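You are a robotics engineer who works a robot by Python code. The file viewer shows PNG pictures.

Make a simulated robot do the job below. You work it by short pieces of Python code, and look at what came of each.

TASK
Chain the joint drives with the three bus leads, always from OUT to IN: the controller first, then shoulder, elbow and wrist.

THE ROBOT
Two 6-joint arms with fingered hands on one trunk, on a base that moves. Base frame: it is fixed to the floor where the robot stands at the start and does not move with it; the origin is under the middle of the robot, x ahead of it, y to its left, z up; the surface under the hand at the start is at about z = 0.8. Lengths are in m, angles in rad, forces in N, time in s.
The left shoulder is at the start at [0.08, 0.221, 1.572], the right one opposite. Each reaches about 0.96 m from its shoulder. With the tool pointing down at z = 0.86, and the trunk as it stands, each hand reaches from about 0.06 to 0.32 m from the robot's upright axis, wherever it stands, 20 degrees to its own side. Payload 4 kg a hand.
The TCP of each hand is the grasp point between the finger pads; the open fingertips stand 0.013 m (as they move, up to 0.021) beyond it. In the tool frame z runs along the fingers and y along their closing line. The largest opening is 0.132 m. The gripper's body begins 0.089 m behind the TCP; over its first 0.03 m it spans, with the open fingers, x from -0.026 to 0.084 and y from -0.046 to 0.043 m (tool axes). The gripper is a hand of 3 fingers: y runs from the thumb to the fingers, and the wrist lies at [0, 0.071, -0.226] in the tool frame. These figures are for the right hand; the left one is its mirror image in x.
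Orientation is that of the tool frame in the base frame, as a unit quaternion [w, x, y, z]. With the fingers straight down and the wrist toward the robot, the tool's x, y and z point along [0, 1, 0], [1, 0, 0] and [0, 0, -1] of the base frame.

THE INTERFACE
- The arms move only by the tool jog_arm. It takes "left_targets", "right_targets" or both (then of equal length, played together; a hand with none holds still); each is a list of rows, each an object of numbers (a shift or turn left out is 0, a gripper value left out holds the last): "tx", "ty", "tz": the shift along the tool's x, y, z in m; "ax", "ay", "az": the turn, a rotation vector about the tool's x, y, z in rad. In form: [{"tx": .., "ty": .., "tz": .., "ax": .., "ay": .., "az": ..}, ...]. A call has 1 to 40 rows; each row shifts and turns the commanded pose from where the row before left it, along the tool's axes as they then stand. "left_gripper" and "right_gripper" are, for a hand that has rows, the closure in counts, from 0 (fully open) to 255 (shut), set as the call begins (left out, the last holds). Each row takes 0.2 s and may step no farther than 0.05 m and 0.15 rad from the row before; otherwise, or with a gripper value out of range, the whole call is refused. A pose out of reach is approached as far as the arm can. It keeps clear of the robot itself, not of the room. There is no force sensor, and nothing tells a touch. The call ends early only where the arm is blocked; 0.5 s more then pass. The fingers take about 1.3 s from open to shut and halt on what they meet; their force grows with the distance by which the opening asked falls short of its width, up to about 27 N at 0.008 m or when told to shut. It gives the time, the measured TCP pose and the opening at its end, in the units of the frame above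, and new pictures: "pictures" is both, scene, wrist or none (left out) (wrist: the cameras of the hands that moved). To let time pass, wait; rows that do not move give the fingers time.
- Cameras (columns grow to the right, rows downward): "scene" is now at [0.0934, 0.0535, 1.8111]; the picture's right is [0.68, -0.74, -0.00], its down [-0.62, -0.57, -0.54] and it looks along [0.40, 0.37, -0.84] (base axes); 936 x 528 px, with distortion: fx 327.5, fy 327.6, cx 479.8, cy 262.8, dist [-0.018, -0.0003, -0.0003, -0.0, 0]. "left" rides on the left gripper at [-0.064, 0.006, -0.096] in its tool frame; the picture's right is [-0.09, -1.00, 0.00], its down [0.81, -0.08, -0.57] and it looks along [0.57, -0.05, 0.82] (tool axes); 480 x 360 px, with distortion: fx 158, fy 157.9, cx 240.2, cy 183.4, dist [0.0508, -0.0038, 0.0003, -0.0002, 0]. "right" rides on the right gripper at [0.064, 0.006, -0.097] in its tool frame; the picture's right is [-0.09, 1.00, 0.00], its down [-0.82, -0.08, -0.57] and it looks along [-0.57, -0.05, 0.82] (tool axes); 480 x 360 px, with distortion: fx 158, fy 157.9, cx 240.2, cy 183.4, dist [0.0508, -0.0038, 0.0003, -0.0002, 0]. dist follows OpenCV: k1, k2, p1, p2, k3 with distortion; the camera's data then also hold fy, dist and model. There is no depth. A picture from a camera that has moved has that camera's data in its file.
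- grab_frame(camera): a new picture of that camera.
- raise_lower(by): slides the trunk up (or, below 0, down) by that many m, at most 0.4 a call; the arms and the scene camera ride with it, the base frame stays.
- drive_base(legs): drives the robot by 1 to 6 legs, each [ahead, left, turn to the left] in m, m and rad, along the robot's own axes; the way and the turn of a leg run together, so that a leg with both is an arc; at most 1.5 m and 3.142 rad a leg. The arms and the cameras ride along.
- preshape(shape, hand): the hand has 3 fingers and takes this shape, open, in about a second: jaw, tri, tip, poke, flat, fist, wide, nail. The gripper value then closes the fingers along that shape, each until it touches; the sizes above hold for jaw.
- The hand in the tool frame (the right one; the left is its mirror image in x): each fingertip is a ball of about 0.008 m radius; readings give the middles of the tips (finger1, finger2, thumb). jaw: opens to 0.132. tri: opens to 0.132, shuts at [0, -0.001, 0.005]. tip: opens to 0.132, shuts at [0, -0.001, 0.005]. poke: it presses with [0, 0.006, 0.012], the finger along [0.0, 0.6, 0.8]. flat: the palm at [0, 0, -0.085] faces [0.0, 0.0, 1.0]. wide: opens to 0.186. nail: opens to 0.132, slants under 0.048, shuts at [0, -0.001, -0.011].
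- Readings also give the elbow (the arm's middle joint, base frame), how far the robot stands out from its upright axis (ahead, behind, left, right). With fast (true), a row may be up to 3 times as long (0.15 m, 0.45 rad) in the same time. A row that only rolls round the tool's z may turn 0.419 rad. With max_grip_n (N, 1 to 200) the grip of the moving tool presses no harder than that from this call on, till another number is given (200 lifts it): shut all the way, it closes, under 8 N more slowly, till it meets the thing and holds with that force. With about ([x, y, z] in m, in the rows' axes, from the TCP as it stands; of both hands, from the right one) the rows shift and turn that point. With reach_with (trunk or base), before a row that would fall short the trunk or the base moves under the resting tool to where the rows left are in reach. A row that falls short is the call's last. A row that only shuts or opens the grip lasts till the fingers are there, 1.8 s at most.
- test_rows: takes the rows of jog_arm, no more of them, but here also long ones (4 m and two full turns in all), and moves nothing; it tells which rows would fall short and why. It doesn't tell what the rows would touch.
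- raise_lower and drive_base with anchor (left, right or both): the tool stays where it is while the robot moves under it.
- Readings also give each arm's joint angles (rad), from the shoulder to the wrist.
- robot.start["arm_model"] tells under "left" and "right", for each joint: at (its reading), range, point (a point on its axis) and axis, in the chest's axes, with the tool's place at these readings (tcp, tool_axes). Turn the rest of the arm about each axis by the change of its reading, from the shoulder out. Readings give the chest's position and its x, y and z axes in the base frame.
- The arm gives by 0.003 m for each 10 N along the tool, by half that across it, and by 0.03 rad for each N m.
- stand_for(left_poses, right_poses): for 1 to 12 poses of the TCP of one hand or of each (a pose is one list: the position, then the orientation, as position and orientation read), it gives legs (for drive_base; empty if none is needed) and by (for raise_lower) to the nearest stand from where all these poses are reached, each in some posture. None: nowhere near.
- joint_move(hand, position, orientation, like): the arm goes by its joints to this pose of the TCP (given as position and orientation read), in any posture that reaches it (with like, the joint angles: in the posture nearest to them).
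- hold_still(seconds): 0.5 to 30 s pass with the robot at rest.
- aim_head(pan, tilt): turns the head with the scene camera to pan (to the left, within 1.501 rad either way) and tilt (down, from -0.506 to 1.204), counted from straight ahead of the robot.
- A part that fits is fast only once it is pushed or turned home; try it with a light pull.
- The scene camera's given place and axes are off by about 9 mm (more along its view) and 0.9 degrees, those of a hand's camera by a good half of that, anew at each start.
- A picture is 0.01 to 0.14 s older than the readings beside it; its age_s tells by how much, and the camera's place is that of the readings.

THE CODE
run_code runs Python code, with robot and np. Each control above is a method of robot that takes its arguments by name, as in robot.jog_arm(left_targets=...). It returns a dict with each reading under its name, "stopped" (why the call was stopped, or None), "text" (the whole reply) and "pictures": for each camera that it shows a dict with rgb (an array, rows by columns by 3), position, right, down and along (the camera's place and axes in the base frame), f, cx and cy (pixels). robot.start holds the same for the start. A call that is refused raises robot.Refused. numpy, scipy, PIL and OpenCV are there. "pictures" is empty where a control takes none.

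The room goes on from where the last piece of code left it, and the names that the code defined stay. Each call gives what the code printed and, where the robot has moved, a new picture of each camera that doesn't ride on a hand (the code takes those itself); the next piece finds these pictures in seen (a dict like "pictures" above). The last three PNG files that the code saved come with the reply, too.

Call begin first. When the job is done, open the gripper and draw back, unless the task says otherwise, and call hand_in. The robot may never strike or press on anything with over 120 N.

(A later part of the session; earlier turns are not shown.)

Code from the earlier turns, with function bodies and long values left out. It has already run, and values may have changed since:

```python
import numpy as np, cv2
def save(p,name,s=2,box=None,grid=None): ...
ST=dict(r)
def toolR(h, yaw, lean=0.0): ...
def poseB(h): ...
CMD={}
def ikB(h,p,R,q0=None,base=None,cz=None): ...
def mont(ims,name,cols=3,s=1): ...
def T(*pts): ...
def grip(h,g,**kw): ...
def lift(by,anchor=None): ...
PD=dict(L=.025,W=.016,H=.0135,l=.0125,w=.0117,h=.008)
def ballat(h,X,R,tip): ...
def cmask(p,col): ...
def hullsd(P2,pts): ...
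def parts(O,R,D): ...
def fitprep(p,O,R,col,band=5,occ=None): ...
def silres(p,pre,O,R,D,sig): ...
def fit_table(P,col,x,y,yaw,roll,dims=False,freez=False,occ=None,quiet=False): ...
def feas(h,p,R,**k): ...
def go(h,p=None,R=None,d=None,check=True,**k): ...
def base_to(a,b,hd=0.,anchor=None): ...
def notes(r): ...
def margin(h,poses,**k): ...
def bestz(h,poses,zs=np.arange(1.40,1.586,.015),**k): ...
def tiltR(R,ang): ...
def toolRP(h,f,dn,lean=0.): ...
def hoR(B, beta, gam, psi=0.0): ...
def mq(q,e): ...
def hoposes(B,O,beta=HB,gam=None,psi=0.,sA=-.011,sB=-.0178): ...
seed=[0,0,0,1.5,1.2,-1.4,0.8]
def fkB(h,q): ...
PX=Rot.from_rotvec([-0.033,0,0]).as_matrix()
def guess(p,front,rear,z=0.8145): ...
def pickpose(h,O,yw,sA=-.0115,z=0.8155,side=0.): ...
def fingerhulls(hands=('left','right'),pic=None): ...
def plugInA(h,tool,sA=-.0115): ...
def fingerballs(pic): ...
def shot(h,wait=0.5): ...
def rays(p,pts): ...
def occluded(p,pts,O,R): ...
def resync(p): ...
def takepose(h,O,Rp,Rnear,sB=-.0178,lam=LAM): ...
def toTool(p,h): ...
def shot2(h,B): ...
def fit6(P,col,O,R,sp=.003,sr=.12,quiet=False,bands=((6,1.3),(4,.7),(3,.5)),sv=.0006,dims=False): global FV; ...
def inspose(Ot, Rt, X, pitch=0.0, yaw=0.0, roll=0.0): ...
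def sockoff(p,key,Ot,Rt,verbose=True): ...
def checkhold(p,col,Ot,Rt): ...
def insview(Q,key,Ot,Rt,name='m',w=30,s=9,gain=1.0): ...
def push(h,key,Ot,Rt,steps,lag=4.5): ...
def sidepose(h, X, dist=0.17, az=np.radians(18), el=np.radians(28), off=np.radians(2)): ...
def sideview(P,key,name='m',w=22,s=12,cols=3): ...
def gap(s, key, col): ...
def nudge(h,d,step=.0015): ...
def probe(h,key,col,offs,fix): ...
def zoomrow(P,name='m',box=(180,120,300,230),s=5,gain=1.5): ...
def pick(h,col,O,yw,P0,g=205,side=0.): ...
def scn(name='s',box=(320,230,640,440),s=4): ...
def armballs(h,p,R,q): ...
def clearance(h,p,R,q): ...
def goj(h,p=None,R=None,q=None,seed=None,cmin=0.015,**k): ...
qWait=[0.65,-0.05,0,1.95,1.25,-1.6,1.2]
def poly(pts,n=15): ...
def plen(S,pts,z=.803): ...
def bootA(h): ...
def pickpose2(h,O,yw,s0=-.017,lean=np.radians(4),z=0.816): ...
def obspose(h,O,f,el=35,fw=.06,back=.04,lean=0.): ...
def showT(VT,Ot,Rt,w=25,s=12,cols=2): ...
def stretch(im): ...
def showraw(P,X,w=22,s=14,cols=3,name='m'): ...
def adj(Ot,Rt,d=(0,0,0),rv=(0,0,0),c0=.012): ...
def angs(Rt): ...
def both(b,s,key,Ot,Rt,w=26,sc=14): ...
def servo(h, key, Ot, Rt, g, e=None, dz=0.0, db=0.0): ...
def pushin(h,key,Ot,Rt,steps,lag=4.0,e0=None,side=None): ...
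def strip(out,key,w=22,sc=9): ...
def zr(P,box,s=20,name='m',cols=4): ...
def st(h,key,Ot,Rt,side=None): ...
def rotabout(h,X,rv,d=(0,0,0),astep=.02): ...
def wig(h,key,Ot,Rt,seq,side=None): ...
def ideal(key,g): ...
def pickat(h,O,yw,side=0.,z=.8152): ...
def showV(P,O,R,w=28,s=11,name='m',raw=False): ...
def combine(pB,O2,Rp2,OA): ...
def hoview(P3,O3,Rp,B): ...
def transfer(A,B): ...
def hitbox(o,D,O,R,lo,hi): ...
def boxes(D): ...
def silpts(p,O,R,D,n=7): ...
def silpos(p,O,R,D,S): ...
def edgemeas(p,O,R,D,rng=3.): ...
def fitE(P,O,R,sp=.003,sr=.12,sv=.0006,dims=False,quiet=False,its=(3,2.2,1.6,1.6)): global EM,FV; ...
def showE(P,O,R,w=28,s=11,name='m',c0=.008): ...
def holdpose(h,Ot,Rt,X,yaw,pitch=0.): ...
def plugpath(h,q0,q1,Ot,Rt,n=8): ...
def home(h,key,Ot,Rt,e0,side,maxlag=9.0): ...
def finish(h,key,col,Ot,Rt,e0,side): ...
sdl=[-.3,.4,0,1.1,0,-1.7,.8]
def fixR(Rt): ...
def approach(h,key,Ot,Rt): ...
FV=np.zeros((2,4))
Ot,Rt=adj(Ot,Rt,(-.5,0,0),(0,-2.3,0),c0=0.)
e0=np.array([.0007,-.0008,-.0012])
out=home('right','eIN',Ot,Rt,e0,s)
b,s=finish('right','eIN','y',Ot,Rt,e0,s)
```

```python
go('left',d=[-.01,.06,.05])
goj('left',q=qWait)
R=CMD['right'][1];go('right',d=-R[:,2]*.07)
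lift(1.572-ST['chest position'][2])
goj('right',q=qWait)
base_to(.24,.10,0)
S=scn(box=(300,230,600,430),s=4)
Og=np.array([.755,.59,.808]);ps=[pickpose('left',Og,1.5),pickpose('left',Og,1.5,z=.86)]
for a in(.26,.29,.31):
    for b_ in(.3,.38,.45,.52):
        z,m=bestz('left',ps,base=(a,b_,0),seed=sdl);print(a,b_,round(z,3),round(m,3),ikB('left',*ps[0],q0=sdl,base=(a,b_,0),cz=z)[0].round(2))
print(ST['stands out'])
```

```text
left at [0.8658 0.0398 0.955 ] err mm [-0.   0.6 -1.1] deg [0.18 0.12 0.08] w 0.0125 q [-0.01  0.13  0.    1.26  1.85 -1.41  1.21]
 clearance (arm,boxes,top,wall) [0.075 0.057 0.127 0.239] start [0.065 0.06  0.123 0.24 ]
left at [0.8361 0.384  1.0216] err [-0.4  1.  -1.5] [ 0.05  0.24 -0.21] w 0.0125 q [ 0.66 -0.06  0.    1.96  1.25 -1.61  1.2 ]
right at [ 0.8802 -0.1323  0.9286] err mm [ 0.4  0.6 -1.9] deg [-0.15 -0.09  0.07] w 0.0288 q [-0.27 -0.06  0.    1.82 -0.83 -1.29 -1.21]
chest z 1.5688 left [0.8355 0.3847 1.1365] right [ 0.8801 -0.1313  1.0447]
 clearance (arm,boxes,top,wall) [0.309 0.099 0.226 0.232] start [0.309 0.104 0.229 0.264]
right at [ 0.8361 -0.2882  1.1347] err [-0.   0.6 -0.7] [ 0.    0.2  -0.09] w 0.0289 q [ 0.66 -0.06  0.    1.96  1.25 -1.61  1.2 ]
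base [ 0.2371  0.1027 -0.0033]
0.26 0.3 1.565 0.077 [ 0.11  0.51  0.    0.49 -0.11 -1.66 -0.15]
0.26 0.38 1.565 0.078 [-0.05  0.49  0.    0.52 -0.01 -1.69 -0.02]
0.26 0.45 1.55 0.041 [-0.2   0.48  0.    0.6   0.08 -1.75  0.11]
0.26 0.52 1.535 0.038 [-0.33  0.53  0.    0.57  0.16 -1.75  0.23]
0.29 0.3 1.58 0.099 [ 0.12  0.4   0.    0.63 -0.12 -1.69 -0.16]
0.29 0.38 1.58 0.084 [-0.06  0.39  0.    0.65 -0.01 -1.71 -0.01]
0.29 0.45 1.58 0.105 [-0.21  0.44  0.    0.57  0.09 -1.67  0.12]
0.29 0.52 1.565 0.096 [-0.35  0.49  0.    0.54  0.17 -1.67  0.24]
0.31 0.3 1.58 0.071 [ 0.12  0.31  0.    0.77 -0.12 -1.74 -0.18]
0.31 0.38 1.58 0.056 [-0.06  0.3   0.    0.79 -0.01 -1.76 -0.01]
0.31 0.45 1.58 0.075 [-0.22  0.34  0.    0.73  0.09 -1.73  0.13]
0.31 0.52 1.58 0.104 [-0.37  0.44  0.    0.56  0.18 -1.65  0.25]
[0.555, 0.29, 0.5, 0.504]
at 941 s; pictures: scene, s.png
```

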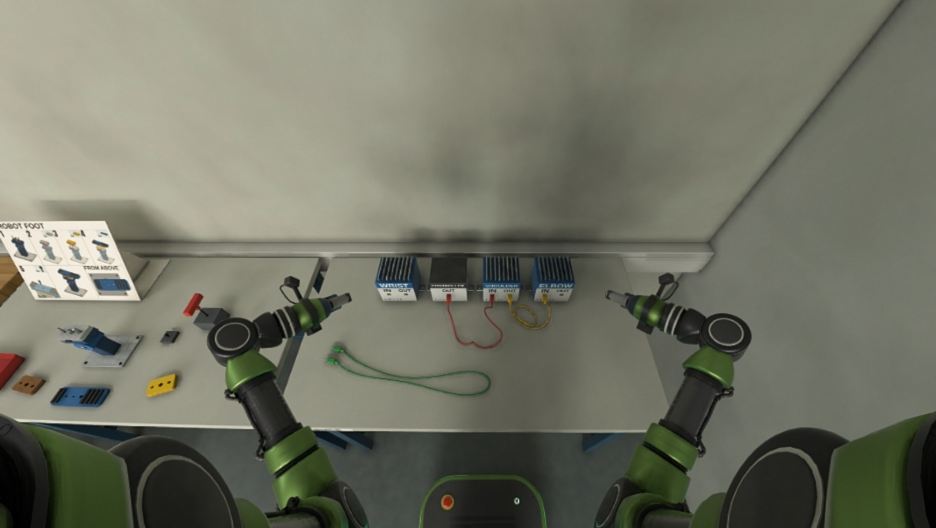

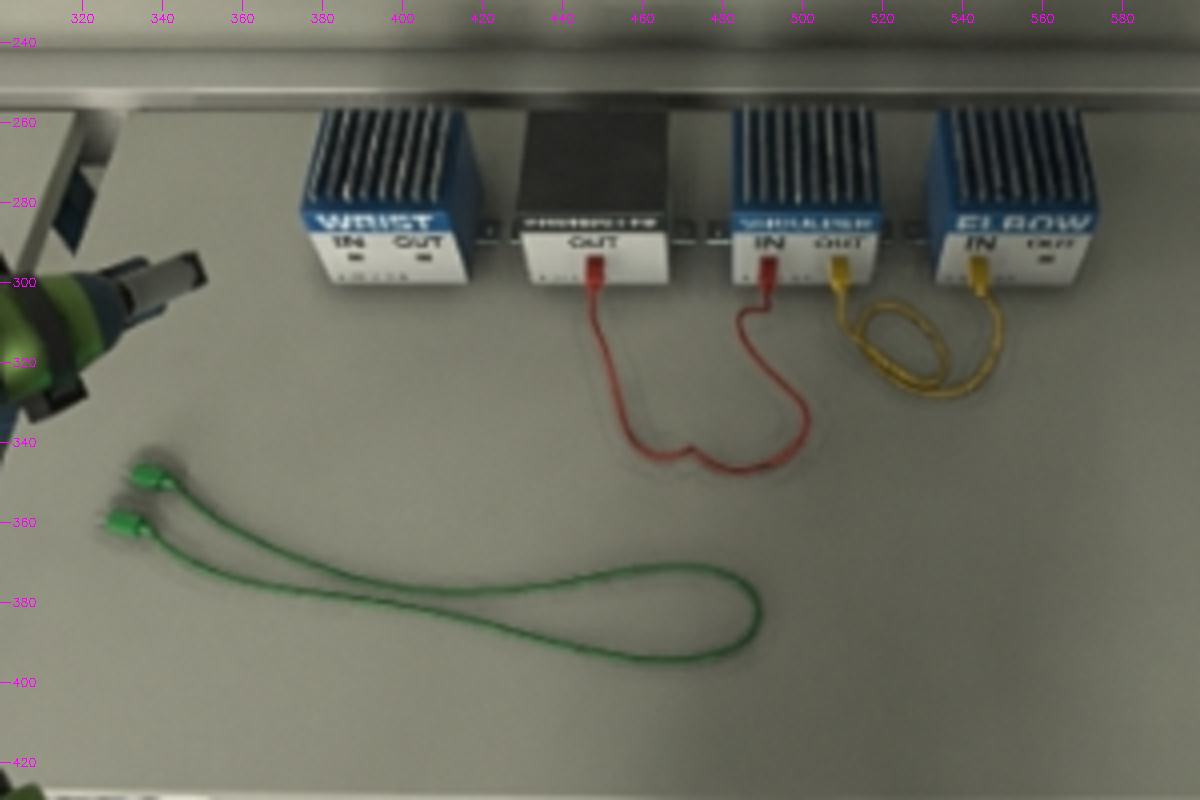

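```python
print(guess(S,(327,360),(334,360.5)),guess(S,(333,348),(340,349)))
base_to(.29,.30,0)
grip('left',208)
p,R=pickpose('left',Og,1.45,z=.858);ok,q1=feas('left',p,R,q0=sdl);print(ok,q1.round(2))
q2=q1+[0,-.1,0,.32,0,0,0];print(fkB('left',q2)[0],q2.round(2))
goj('left',q=q2)
goj('left',p,R,seed=sdl)
P0=[shot('left')];save(P0[0],'l',s=2);resync(P0[0])
```

```text
(np.float64(0.7579761958777744), np.float64(0.5844688554519616), np.float64(1.503763990941413)) (np.float64(0.79839902091809), np.float64(0.5763458652485259), np.float64(1.4313065521383814))
base [0.2917 0.296  0.0047]
left grip 208 w 0.0239 [[-0.0122, 0.0203, 0.0047], [0.0116, 0.0204, 0.0049], [0.0009, -0.0215, 0.0042]]
True [ 0.13  0.27  0.    1.01 -0.16 -1.93 -0.26]
[0.7909 0.5833 0.9107] [ 0.13  0.17  0.    1.33 -0.16 -1.93 -0.26]
 clearance (arm,boxes,top,wall) [0.325 0.168 0.104 0.302] start [0.323 0.275 0.322 0.324]
left at [0.7907 0.5854 0.9091] err [-0.1  2.1 -1.6] [0.05 0.1  0.21] w 0.0243 q [ 0.13  0.15  0.    1.36 -0.17 -1.94 -0.26]
 clearance (arm,boxes,top,wall) [0.332 0.173 0.052 0.288] start [0.331 0.174 0.104 0.306]
left at [0.754  0.5802 0.8573] err [-0.2  1.6 -0.7] [ 0.08 -0.09 -0.05] w 0.0243 q [ 0.13  0.24  0.    1.05 -0.17 -1.94 -0.26]
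at 951 s; pictures: scene, l.png
```

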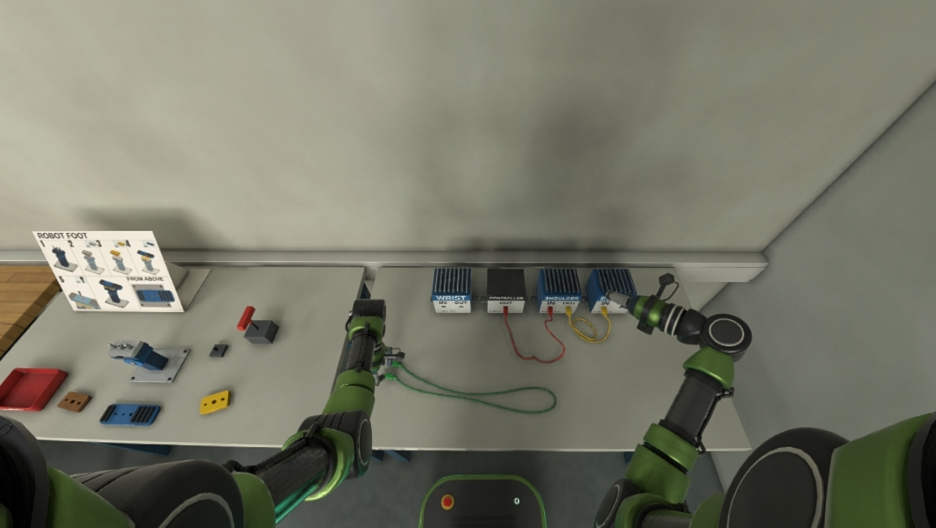

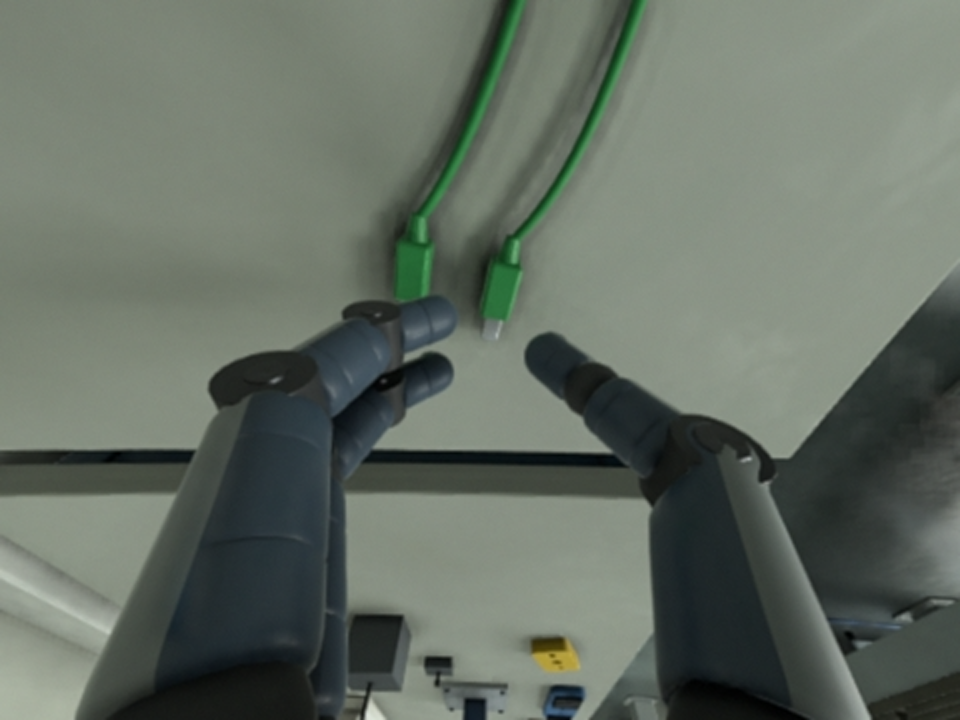

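```python
x,y,yw=guess(P0[0],(247,159),(252.5,133));O,R,yw,c=fit_table(P0,'g',x,y,yw,np.pi/2)
x,y,yw2=guess(P0[0],(206,150),(207.5,123));Of,Rf,ywf,c=fit_table(P0,'g',x,y,yw2,np.pi/2)
O,R=fitE(P0,O,R,sp=[.002,.0002,.002],sr=[.05,.05,.02],sv=.0001);yw=np.arctan2(R[1,0],R[0,0]);print(O,yw);showE(P0,O,R,s=14)
p,Rg=pickpose('left',O,yw,z=.8152)
C=parts(Of,Rf,PD)[0];print(((C-p)@Rg*1000).round(0)[::max(1,len(C)//8)])
print('tip',((Of+Rf[:,0]*.0125-p)@Rg*1000).round(0))
```

```text
O [0.752  0.5836 0.8084] yaw 1.326 roll 1.571 pitch 0.000 rms 0.130 
O [0.7901 0.5744 0.8084] yaw 1.337 roll 1.571 pitch 0.000 rms 0.149 
fitE d [ 0.2  0.  -0.7] rot [ 0.1  1.8 -0.3] sd [0.2 0.2 0.1] [1.2 0.4 1. ] views [[-0.0, 0.0, 0.0, -0.1]] n [60] rms 0.41 
[0.7511 0.5841 0.8083] 1.3580593424534677
[[ 10.  46.   1.]
 [ 10.  33.   1.]
 [ 10.  46.  16.]
 [ 10.  33.  15.]
 [-14.  46.   1.]
 [-13.  33.   1.]
 [-14.  45.  16.]
 [-13.  32.  15.]]
tip [23. 40.  8.]
at 951 s; pictures: m.png
```

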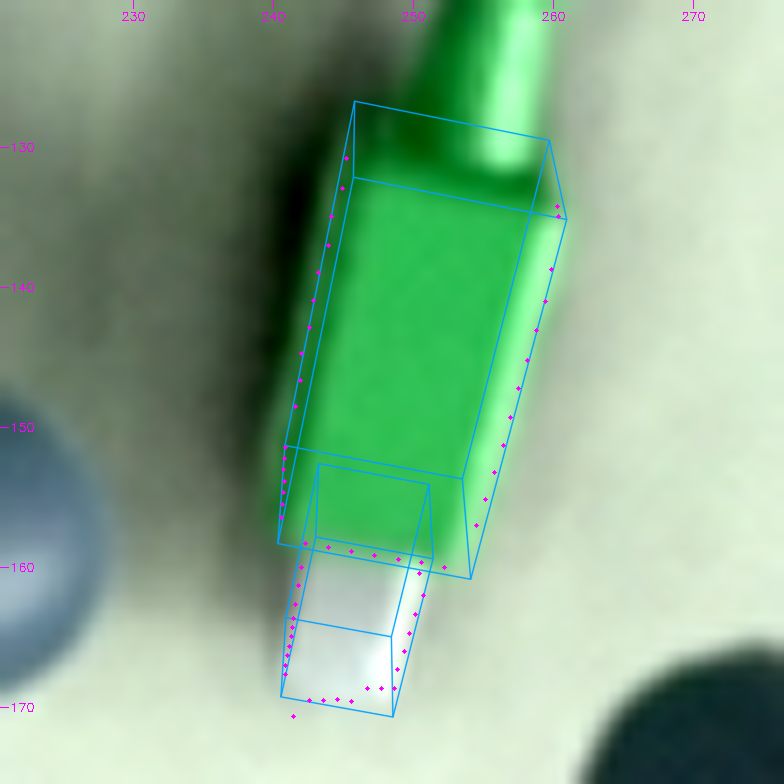

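```python
grip('left',216)
p,Rg=pickpose('left',O,yw,side=-.002);go('left',p+[0,0,.017],Rg)
P1=[shot('left')];resync(P1[0])
O,R=fitE(P1,O,R,sp=[.002,.0002,.002],sr=[.05,.05,.01],sv=.0001);yw=np.arctan2(R[1,0],R[0,0]);print(O,yw)
p,Rg=pickpose('left',O,yw,side=-.002,z=.8152)
go('left',p+[0,0,.009],Rg,step=.004);P2=[shot('left')]
print(((O-P2[0]['tool'][0])@Rg*1000).round(1),ST['left_fingertips'])
zoomrow(P1+P2,box=(170,110,310,220),s=5)
```

```text
left grip 216 w 0.0191 [[-0.0123, 0.0181, 0.0057], [0.0118, 0.018, 0.0057], [-0.0002, -0.0187, 0.0038]]
left at [0.7471 0.5739 0.8346] err mm [-0.1  0.8  2.1] deg [-0.37  0.13  0.16] w 0.0196 q [ 0.11  0.26  0.    0.96 -0.2  -1.85 -0.32]
fitE d [ 0.5  0.  -1. ] rot [-1.6  0.  -0. ] sd [0.3 0.2 0.1] [1.2 0.4 0.6] views [[-0.0, 0.0, 0.0, -0.1]] n [55] rms 0.53 
[0.7503 0.5848 0.8083] 1.3586977786085677
left at [0.7482 0.5733 0.8237] err mm [ 1.9 -0.6 -0.5] deg [ 0.16 -0.36  0.05] w 0.0196 q [ 0.1   0.26  0.    0.91 -0.2  -1.81 -0.3 ]
[11.9 -0.6 15. ] [[-0.0123, 0.0181, 0.0057], [0.0118, 0.018, 0.0057], [-0.0002, -0.0187, 0.0038]]
at 954 s; pictures: scene, m.png
```

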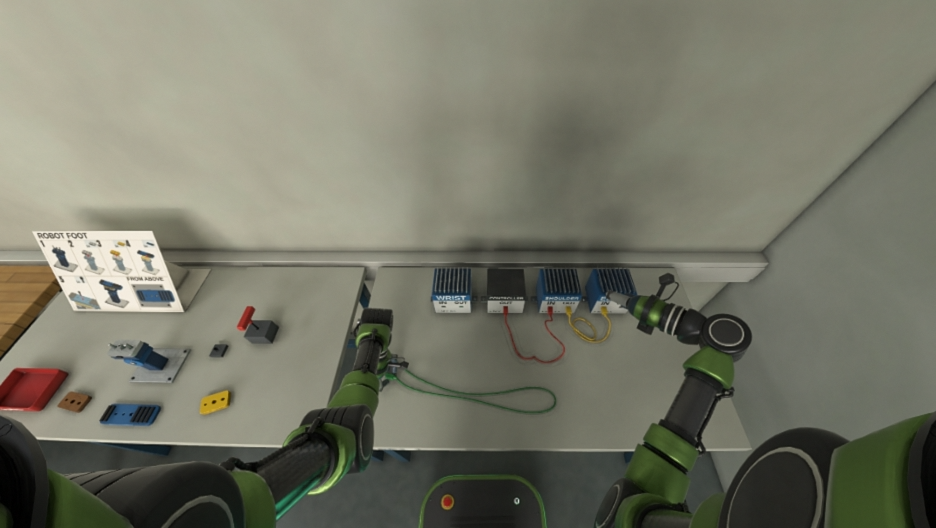

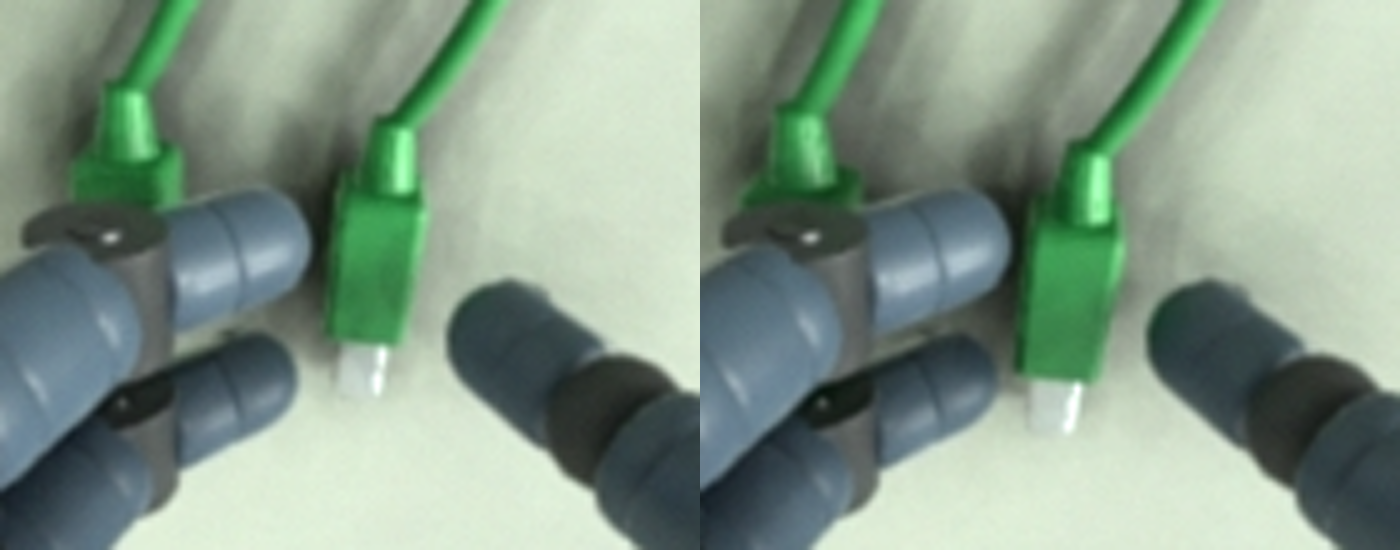

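```python
go('left',p+Rg[:,1]*(-.0005),step=.003);P=[shot('left')]
grip('left',255,max_grip_n=12)
go('left',d=[0,0,.015],step=.005);P.append(shot('left'));print(ST['left_fingertips'])
zoomrow(P,box=(170,110,310,220),s=5)
```

```text
left at [0.747  0.5733 0.8148] err mm [ 1.1 -0.6 -0.4] deg [ 0.32 -0.41  0.05] w 0.0199 q [ 0.1   0.28  0.    0.86 -0.2  -1.77 -0.29]
left grip 255 w 0.0106 [[-0.0118, 0.0123, 0.0048], [0.0121, 0.0114, 0.0046], [-0.0004, -0.0139, 0.0023]]
left at [0.7476 0.5736 0.8315] err mm [ 1.7 -0.3  1.3] deg [ 0.22 -0.46  0.05] w 0.0104 q [ 0.1   0.25  0.    0.96 -0.2  -1.84 -0.3 ]
[[-0.0118, 0.0123, 0.0048], [0.0121, 0.0114, 0.0046], [-0.0004, -0.0139, 0.0023]]
at 959 s; pictures: scene, m.png
```

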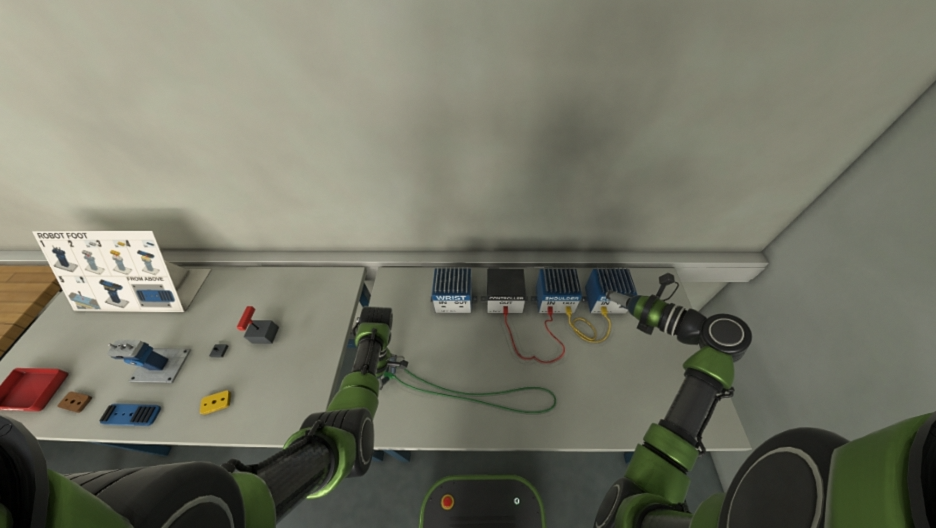

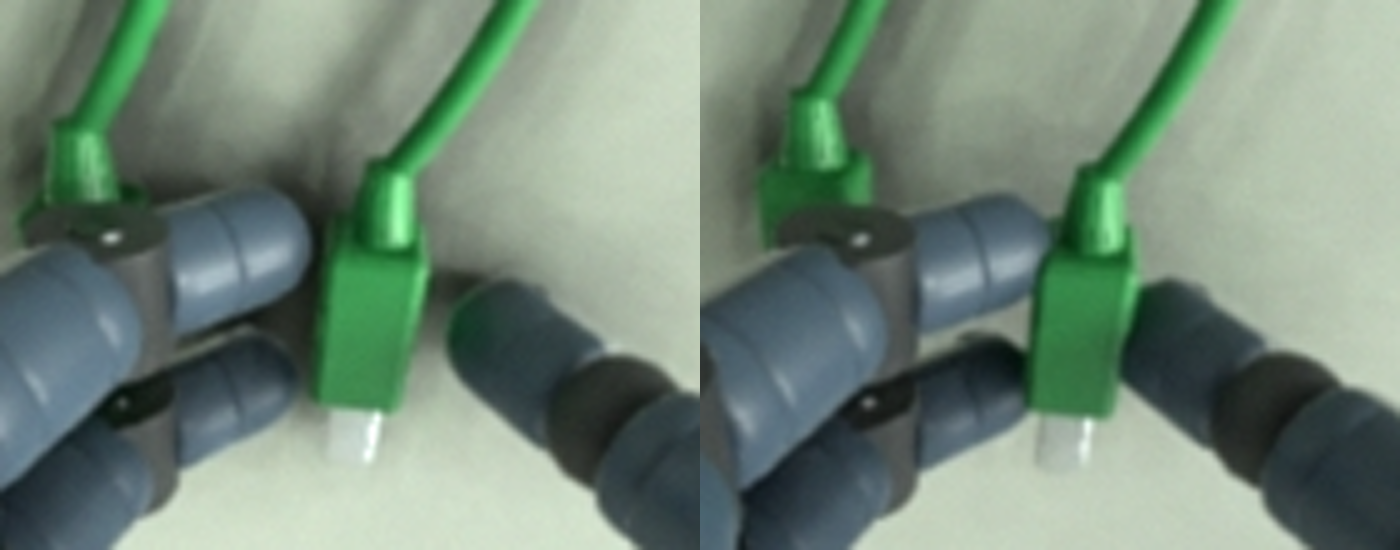

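```python
go('left',[.70,.56,.84],toolR('left',np.radians(115),0)@PX)
go('left',[.65,.52,.845],toolR('left',np.radians(160),0)@PX)
base_to(.17,.30,0,anchor='left')
go('left',[.61,.46,.85],toolR('left',np.radians(200),0)@PX)
go('left',[.60,.36,.85],toolR('left',np.radians(225),0)@PX)
b=shot('left');save(b,'l',s=2)
S=scn(box=(330,230,630,430),s=4)
```

```text
left at [0.7003 0.5598 0.8394] err mm [ 0.3 -0.2 -0.6] deg [ 0.08 -0.04 -0.17] w 0.0104 q [ 0.18  0.1   0.    1.19  0.16 -1.93  0.25]
left at [0.6501 0.5192 0.8451] err mm [ 0.1 -0.8  0.1] deg [-0.27  0.09 -0.3 ] w 0.0104 q [ 0.21 -0.14  0.    1.47  0.56 -1.7   0.97]
base [0.1698 0.2985 0.0017]
left at [0.6103 0.46   0.8497] err mm [ 0.3 -0.  -0.3] deg [-0.05  0.02  0.24] w 0.0104 q [ 0.01 -0.08  0.    1.42  0.68 -1.18  1.7 ]
left at [0.5994 0.36   0.852 ] err mm [-0.6 -0.   2. ] deg [-0.05 -0.24  0.14] w 0.0104 q [-0.36 -0.12  0.    1.46  0.38 -0.76  2.52]
at 971 s; pictures: scene, l.png, s.png
```

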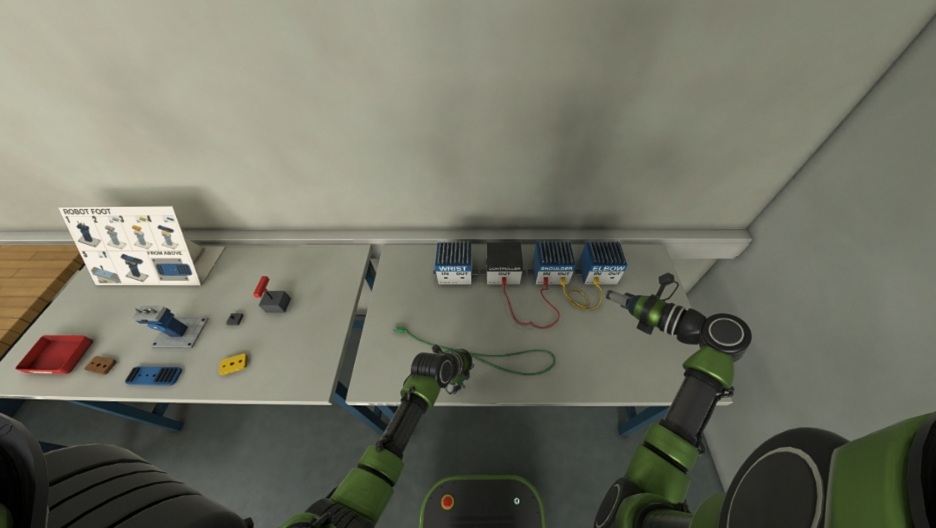

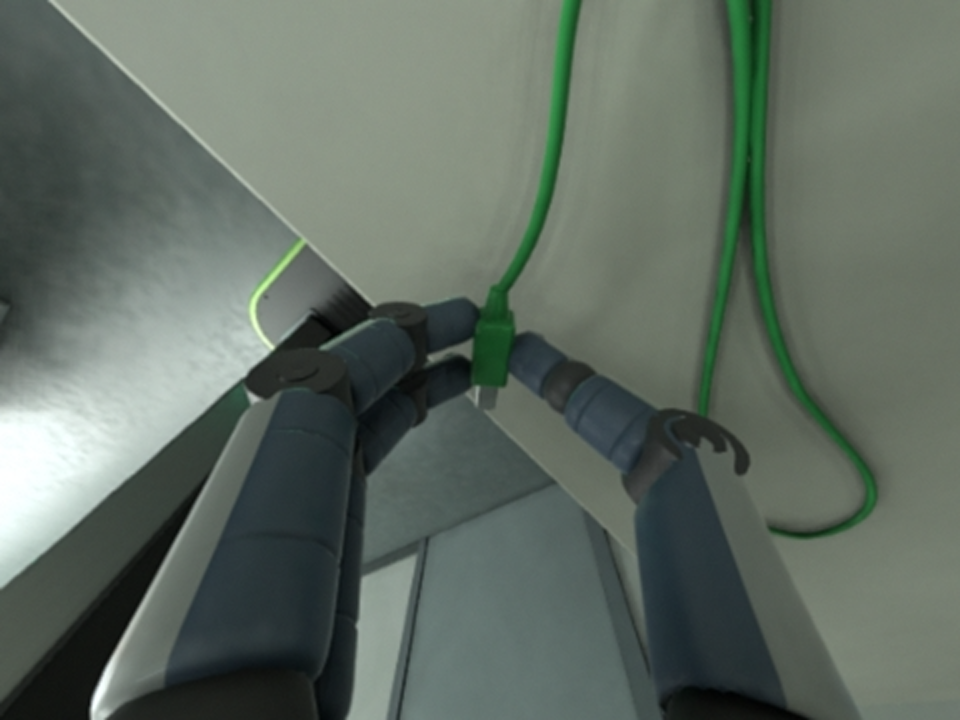

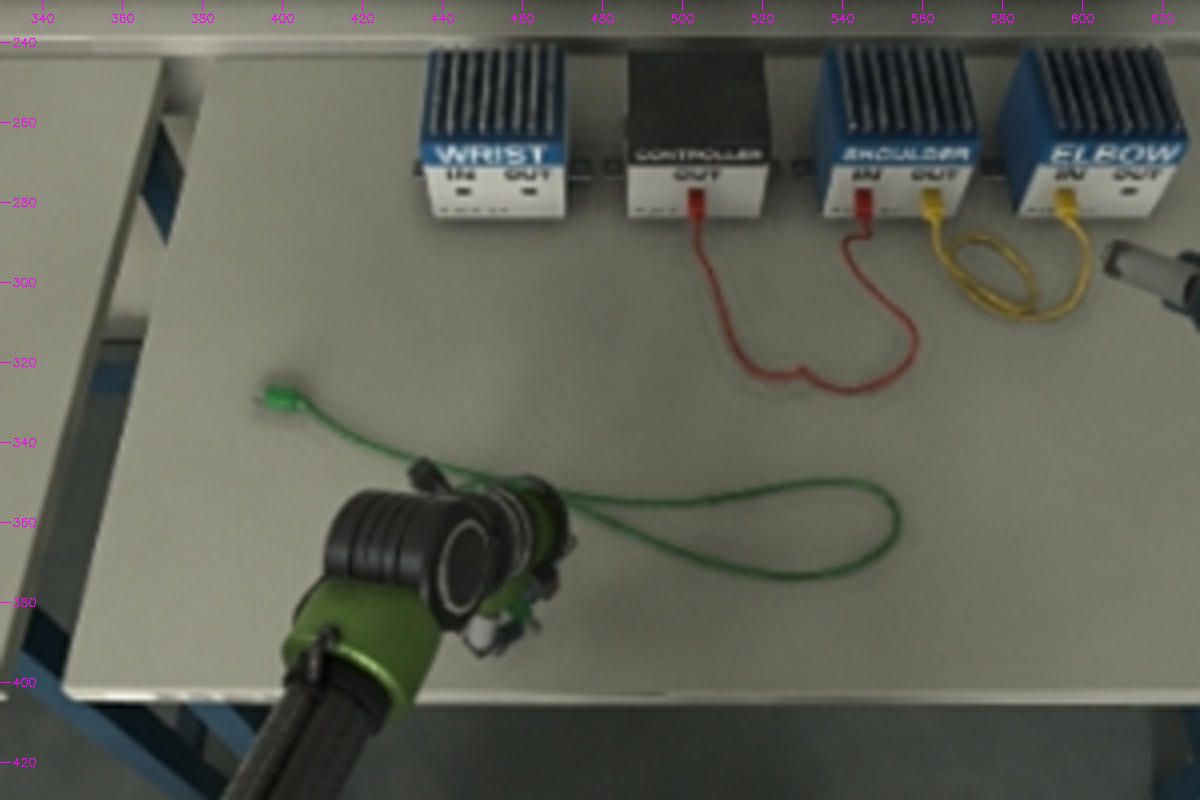

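```python
base_to(.17,.10,0)
S=scn(name='s0',box=(280,230,600,430),s=3)
base_to(.17,-.08,0)
print(poseB('left')[0]);b=shot('left');save(b,'l',s=2)
S=scn(box=(240,230,560,430),s=4)
```

```text
base [ 0.1747  0.0975 -0.0043]
base [ 0.1711 -0.077   0.0017]
[ 0.5938 -0.0178  0.852 ]
at 976 s; pictures: scene, s0.png, l.png, s.png
```

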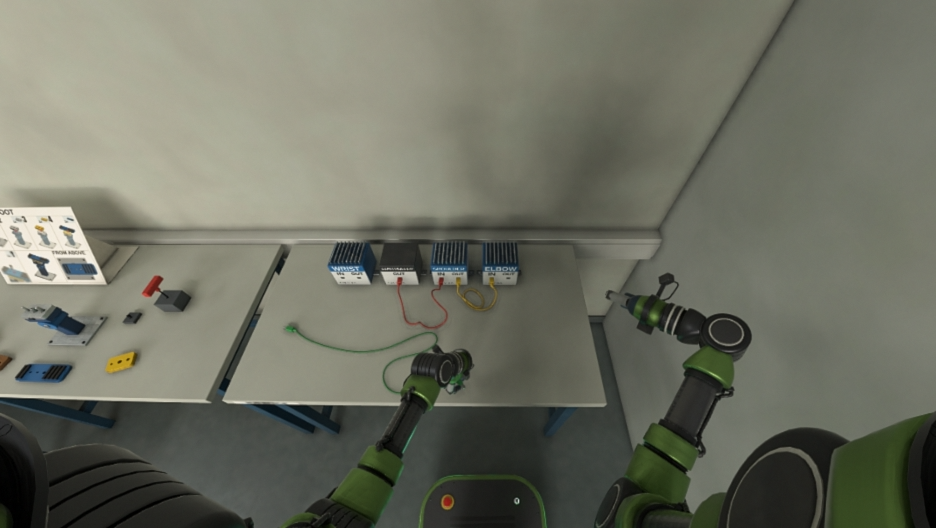

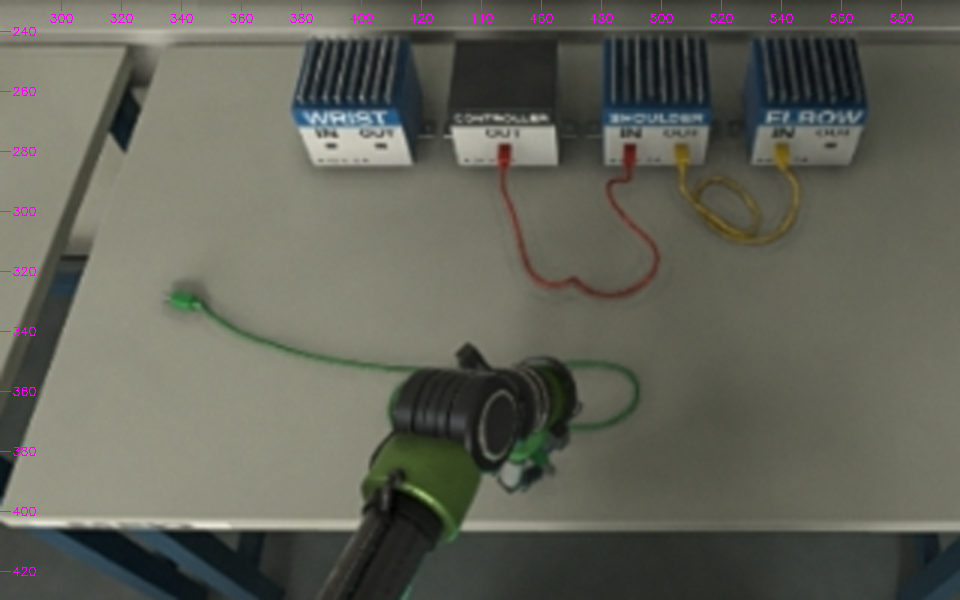

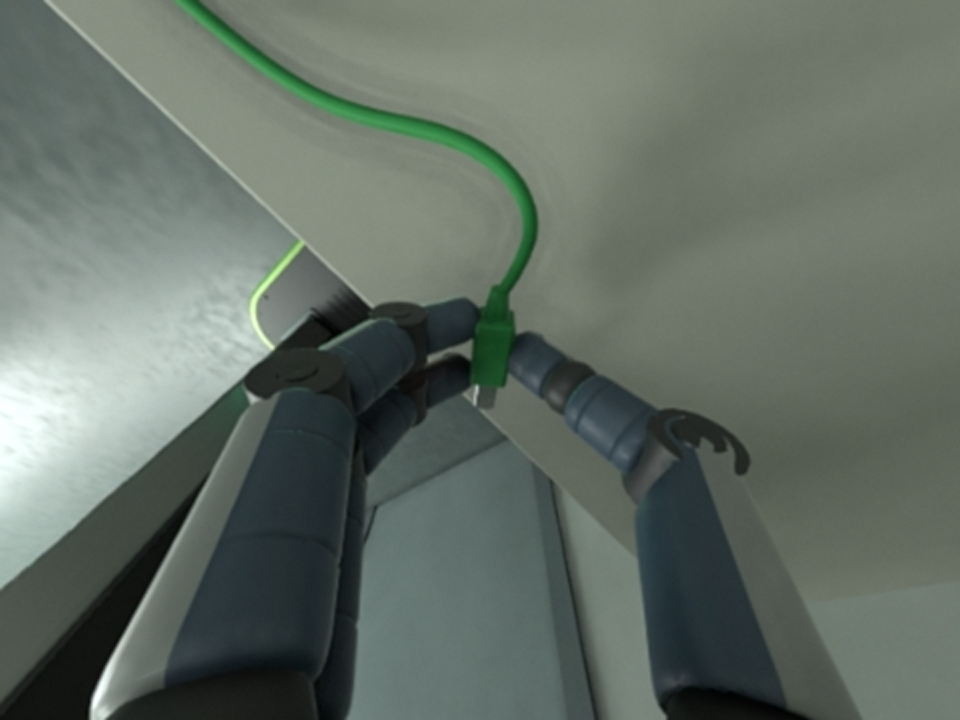

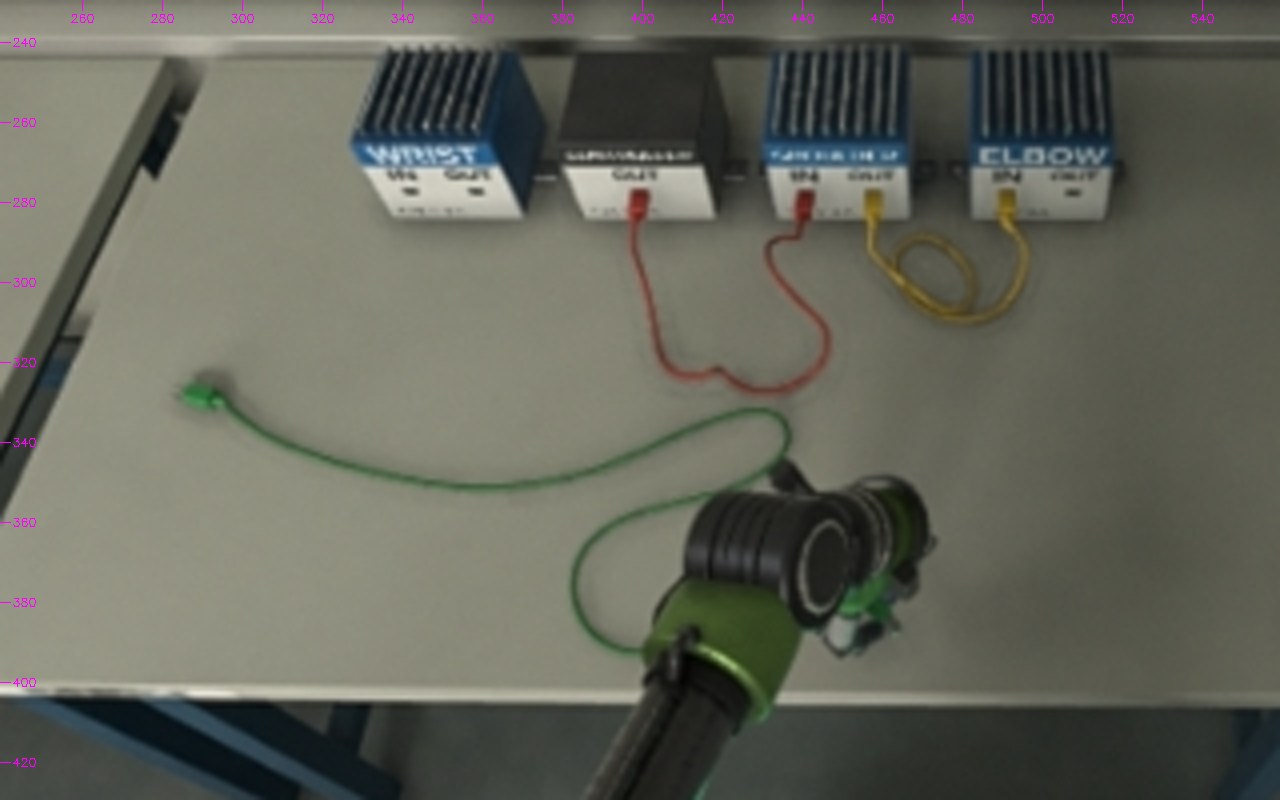

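```python
f,HP=hoposes('right',np.array([.625,-.08,.938]),beta=np.radians(10),gam=np.radians(58))
go('left',[.625,-.06,.88],toolR('left',np.radians(195),0)@PX)
goj('left',*HP['left'],seed=seed,dq=.06)
grip('right',170)
pB,RB_=HP['right']
goj('right',pB-RB_[:,2]*.09,RB_,seed=seed)
go('right',pB-RB_[:,2]*.055,RB_)
P=list(shot2('left','right'));resync(P[0]);resync(P[1])
O,Rp=plugInA('left',P[1]['tool']);O,Rp=fitE(P,O,Rp,sv=[.001,.0003])
showE(P,O,Rp,s=12);mont([cv2.resize(p['rgb'],None,fx=2,fy=2) for p in P],'l',cols=2)
```

```text
left at [ 0.6266 -0.0603  0.88  ] err mm [ 1.6 -0.3  0. ] deg [-0.2  -0.11  0.02] w 0.0105 q [-0.37  0.04  0.    1.38  0.61 -1.07  2.  ]
 clearance (arm,boxes,top,wall) [0.295 0.244 0.06  0.447] start [0.295 0.247 0.077 0.452]
left at [ 0.638  -0.0745  0.9431] err [ 2.8 -0.  -0.2] [-0.13 -0.1  -0.1 ] w 0.0105 q [ 0.04  0.17  0.    0.87  1.66 -1.7   0.87]
right grip 170 w 0.0431 [[0.013, 0.0304, 0.006], [-0.0123, 0.0292, 0.0057], [-0.0003, -0.0312, 0.004]]
 clearance (arm,boxes,top,wall) [0.027 0.2   0.203 0.339] start [0.324 0.355 0.316 0.445]
right at [ 0.6761 -0.1179  1.0182] err [-1.   5.5  0.6] [-0.06  0.36  0.46] w 0.0432 q [-0.04  0.39  0.    1.07  1.24 -1.85  1.65]
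right at [ 0.6635 -0.1034  0.9899] err mm [-0.7  3.9  0.6] deg [0.   0.2  0.18] w 0.0432 q [-0.07  0.38  0.    1.01  1.22 -1.8   1.59]
fitE d [-0.3 -2.2  1.2] rot [-2.1 -0.1 -1.6] sd [0.7 0.8 0.3] [1.3 0.5 0.9] views [[0.3, 0.2, -0.2, 0.0], [-0.0, -0.0, 0.0, -0.2]] n [26, 34] rms 0.46
at 987 s; pictures: scene, m.png, l.png
```

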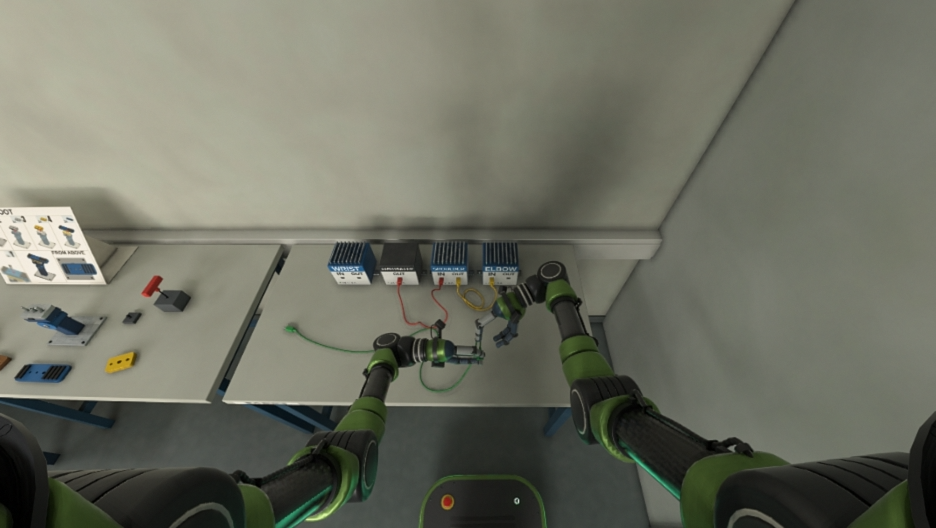

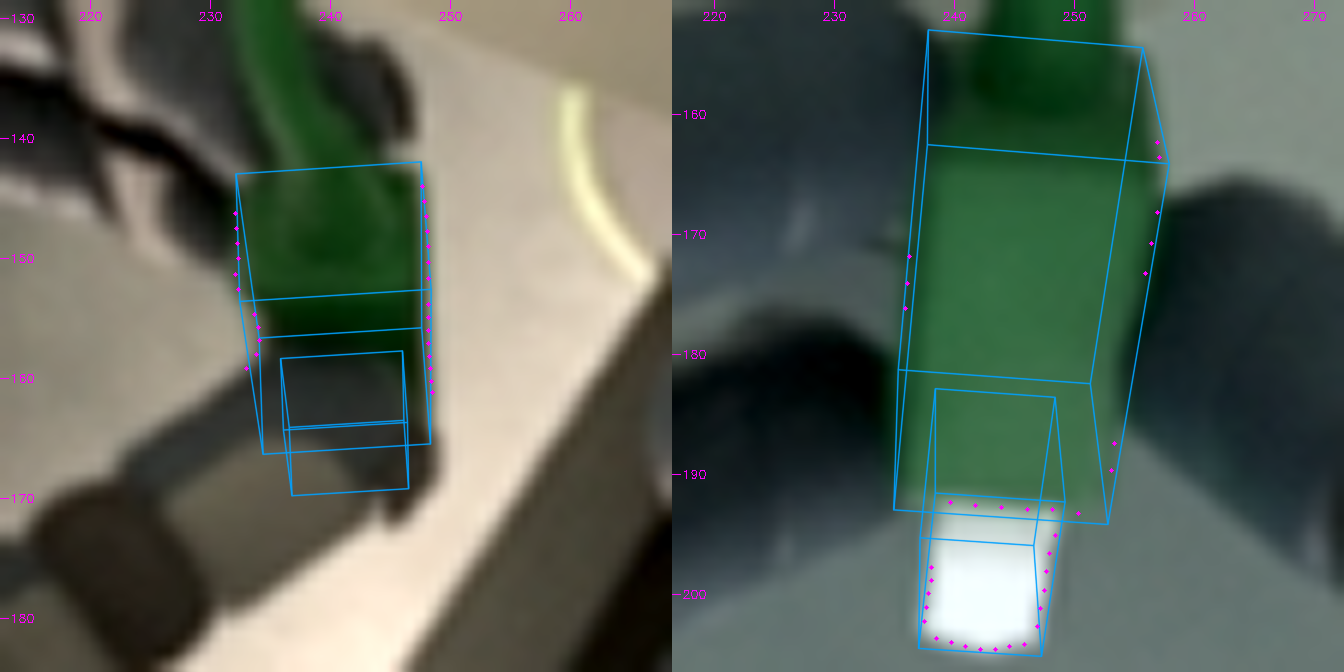

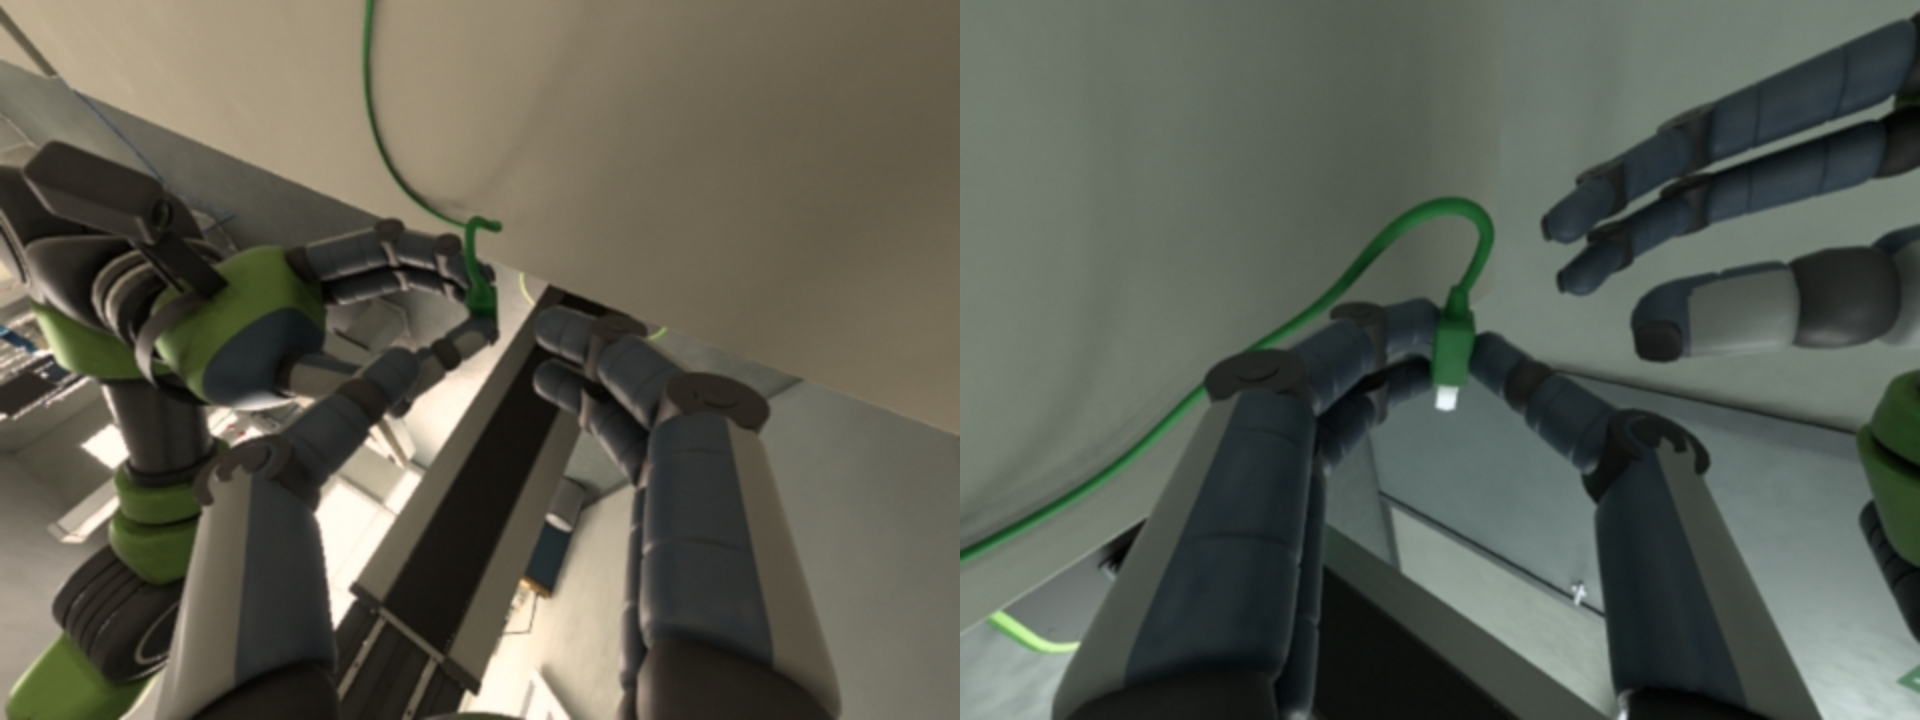

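```python
O3=O+FV[0][:3]
pT,RT=takepose('right',O3,Rp,HP['right'][1],lam=np.radians(27.5),sB=-.0175);pT=pT-RT[:,2]*.0008
go('right',pT-RT[:,2]*.022,RT,step=.01,quiet=True);grip('right',198)
p_=shot('right');resync(p_)
go('right',pT,RT,step=.006)
P3=list(shot2('left','right'));hoview(P3,O3,Rp,'right');print((P3[0]['tool'][0]-pT)@RT*1000)
```

```text
right grip 198 w 0.028 [[0.0116, 0.0218, 0.0061], [-0.0121, 0.0231, 0.0054], [-0.0005, -0.0244, 0.0042]]
right at [ 0.6464 -0.0821  0.9455] err mm [ 1.2 -0.4  0.6] deg [-0.   -0.03 -0.08] w 0.0279 q [-0.12  0.33  0.    0.97  1.21 -1.66  1.51]
[ 0.6643 -0.3884 -0.708 ]
at 992 s; pictures: scene, m.png
```

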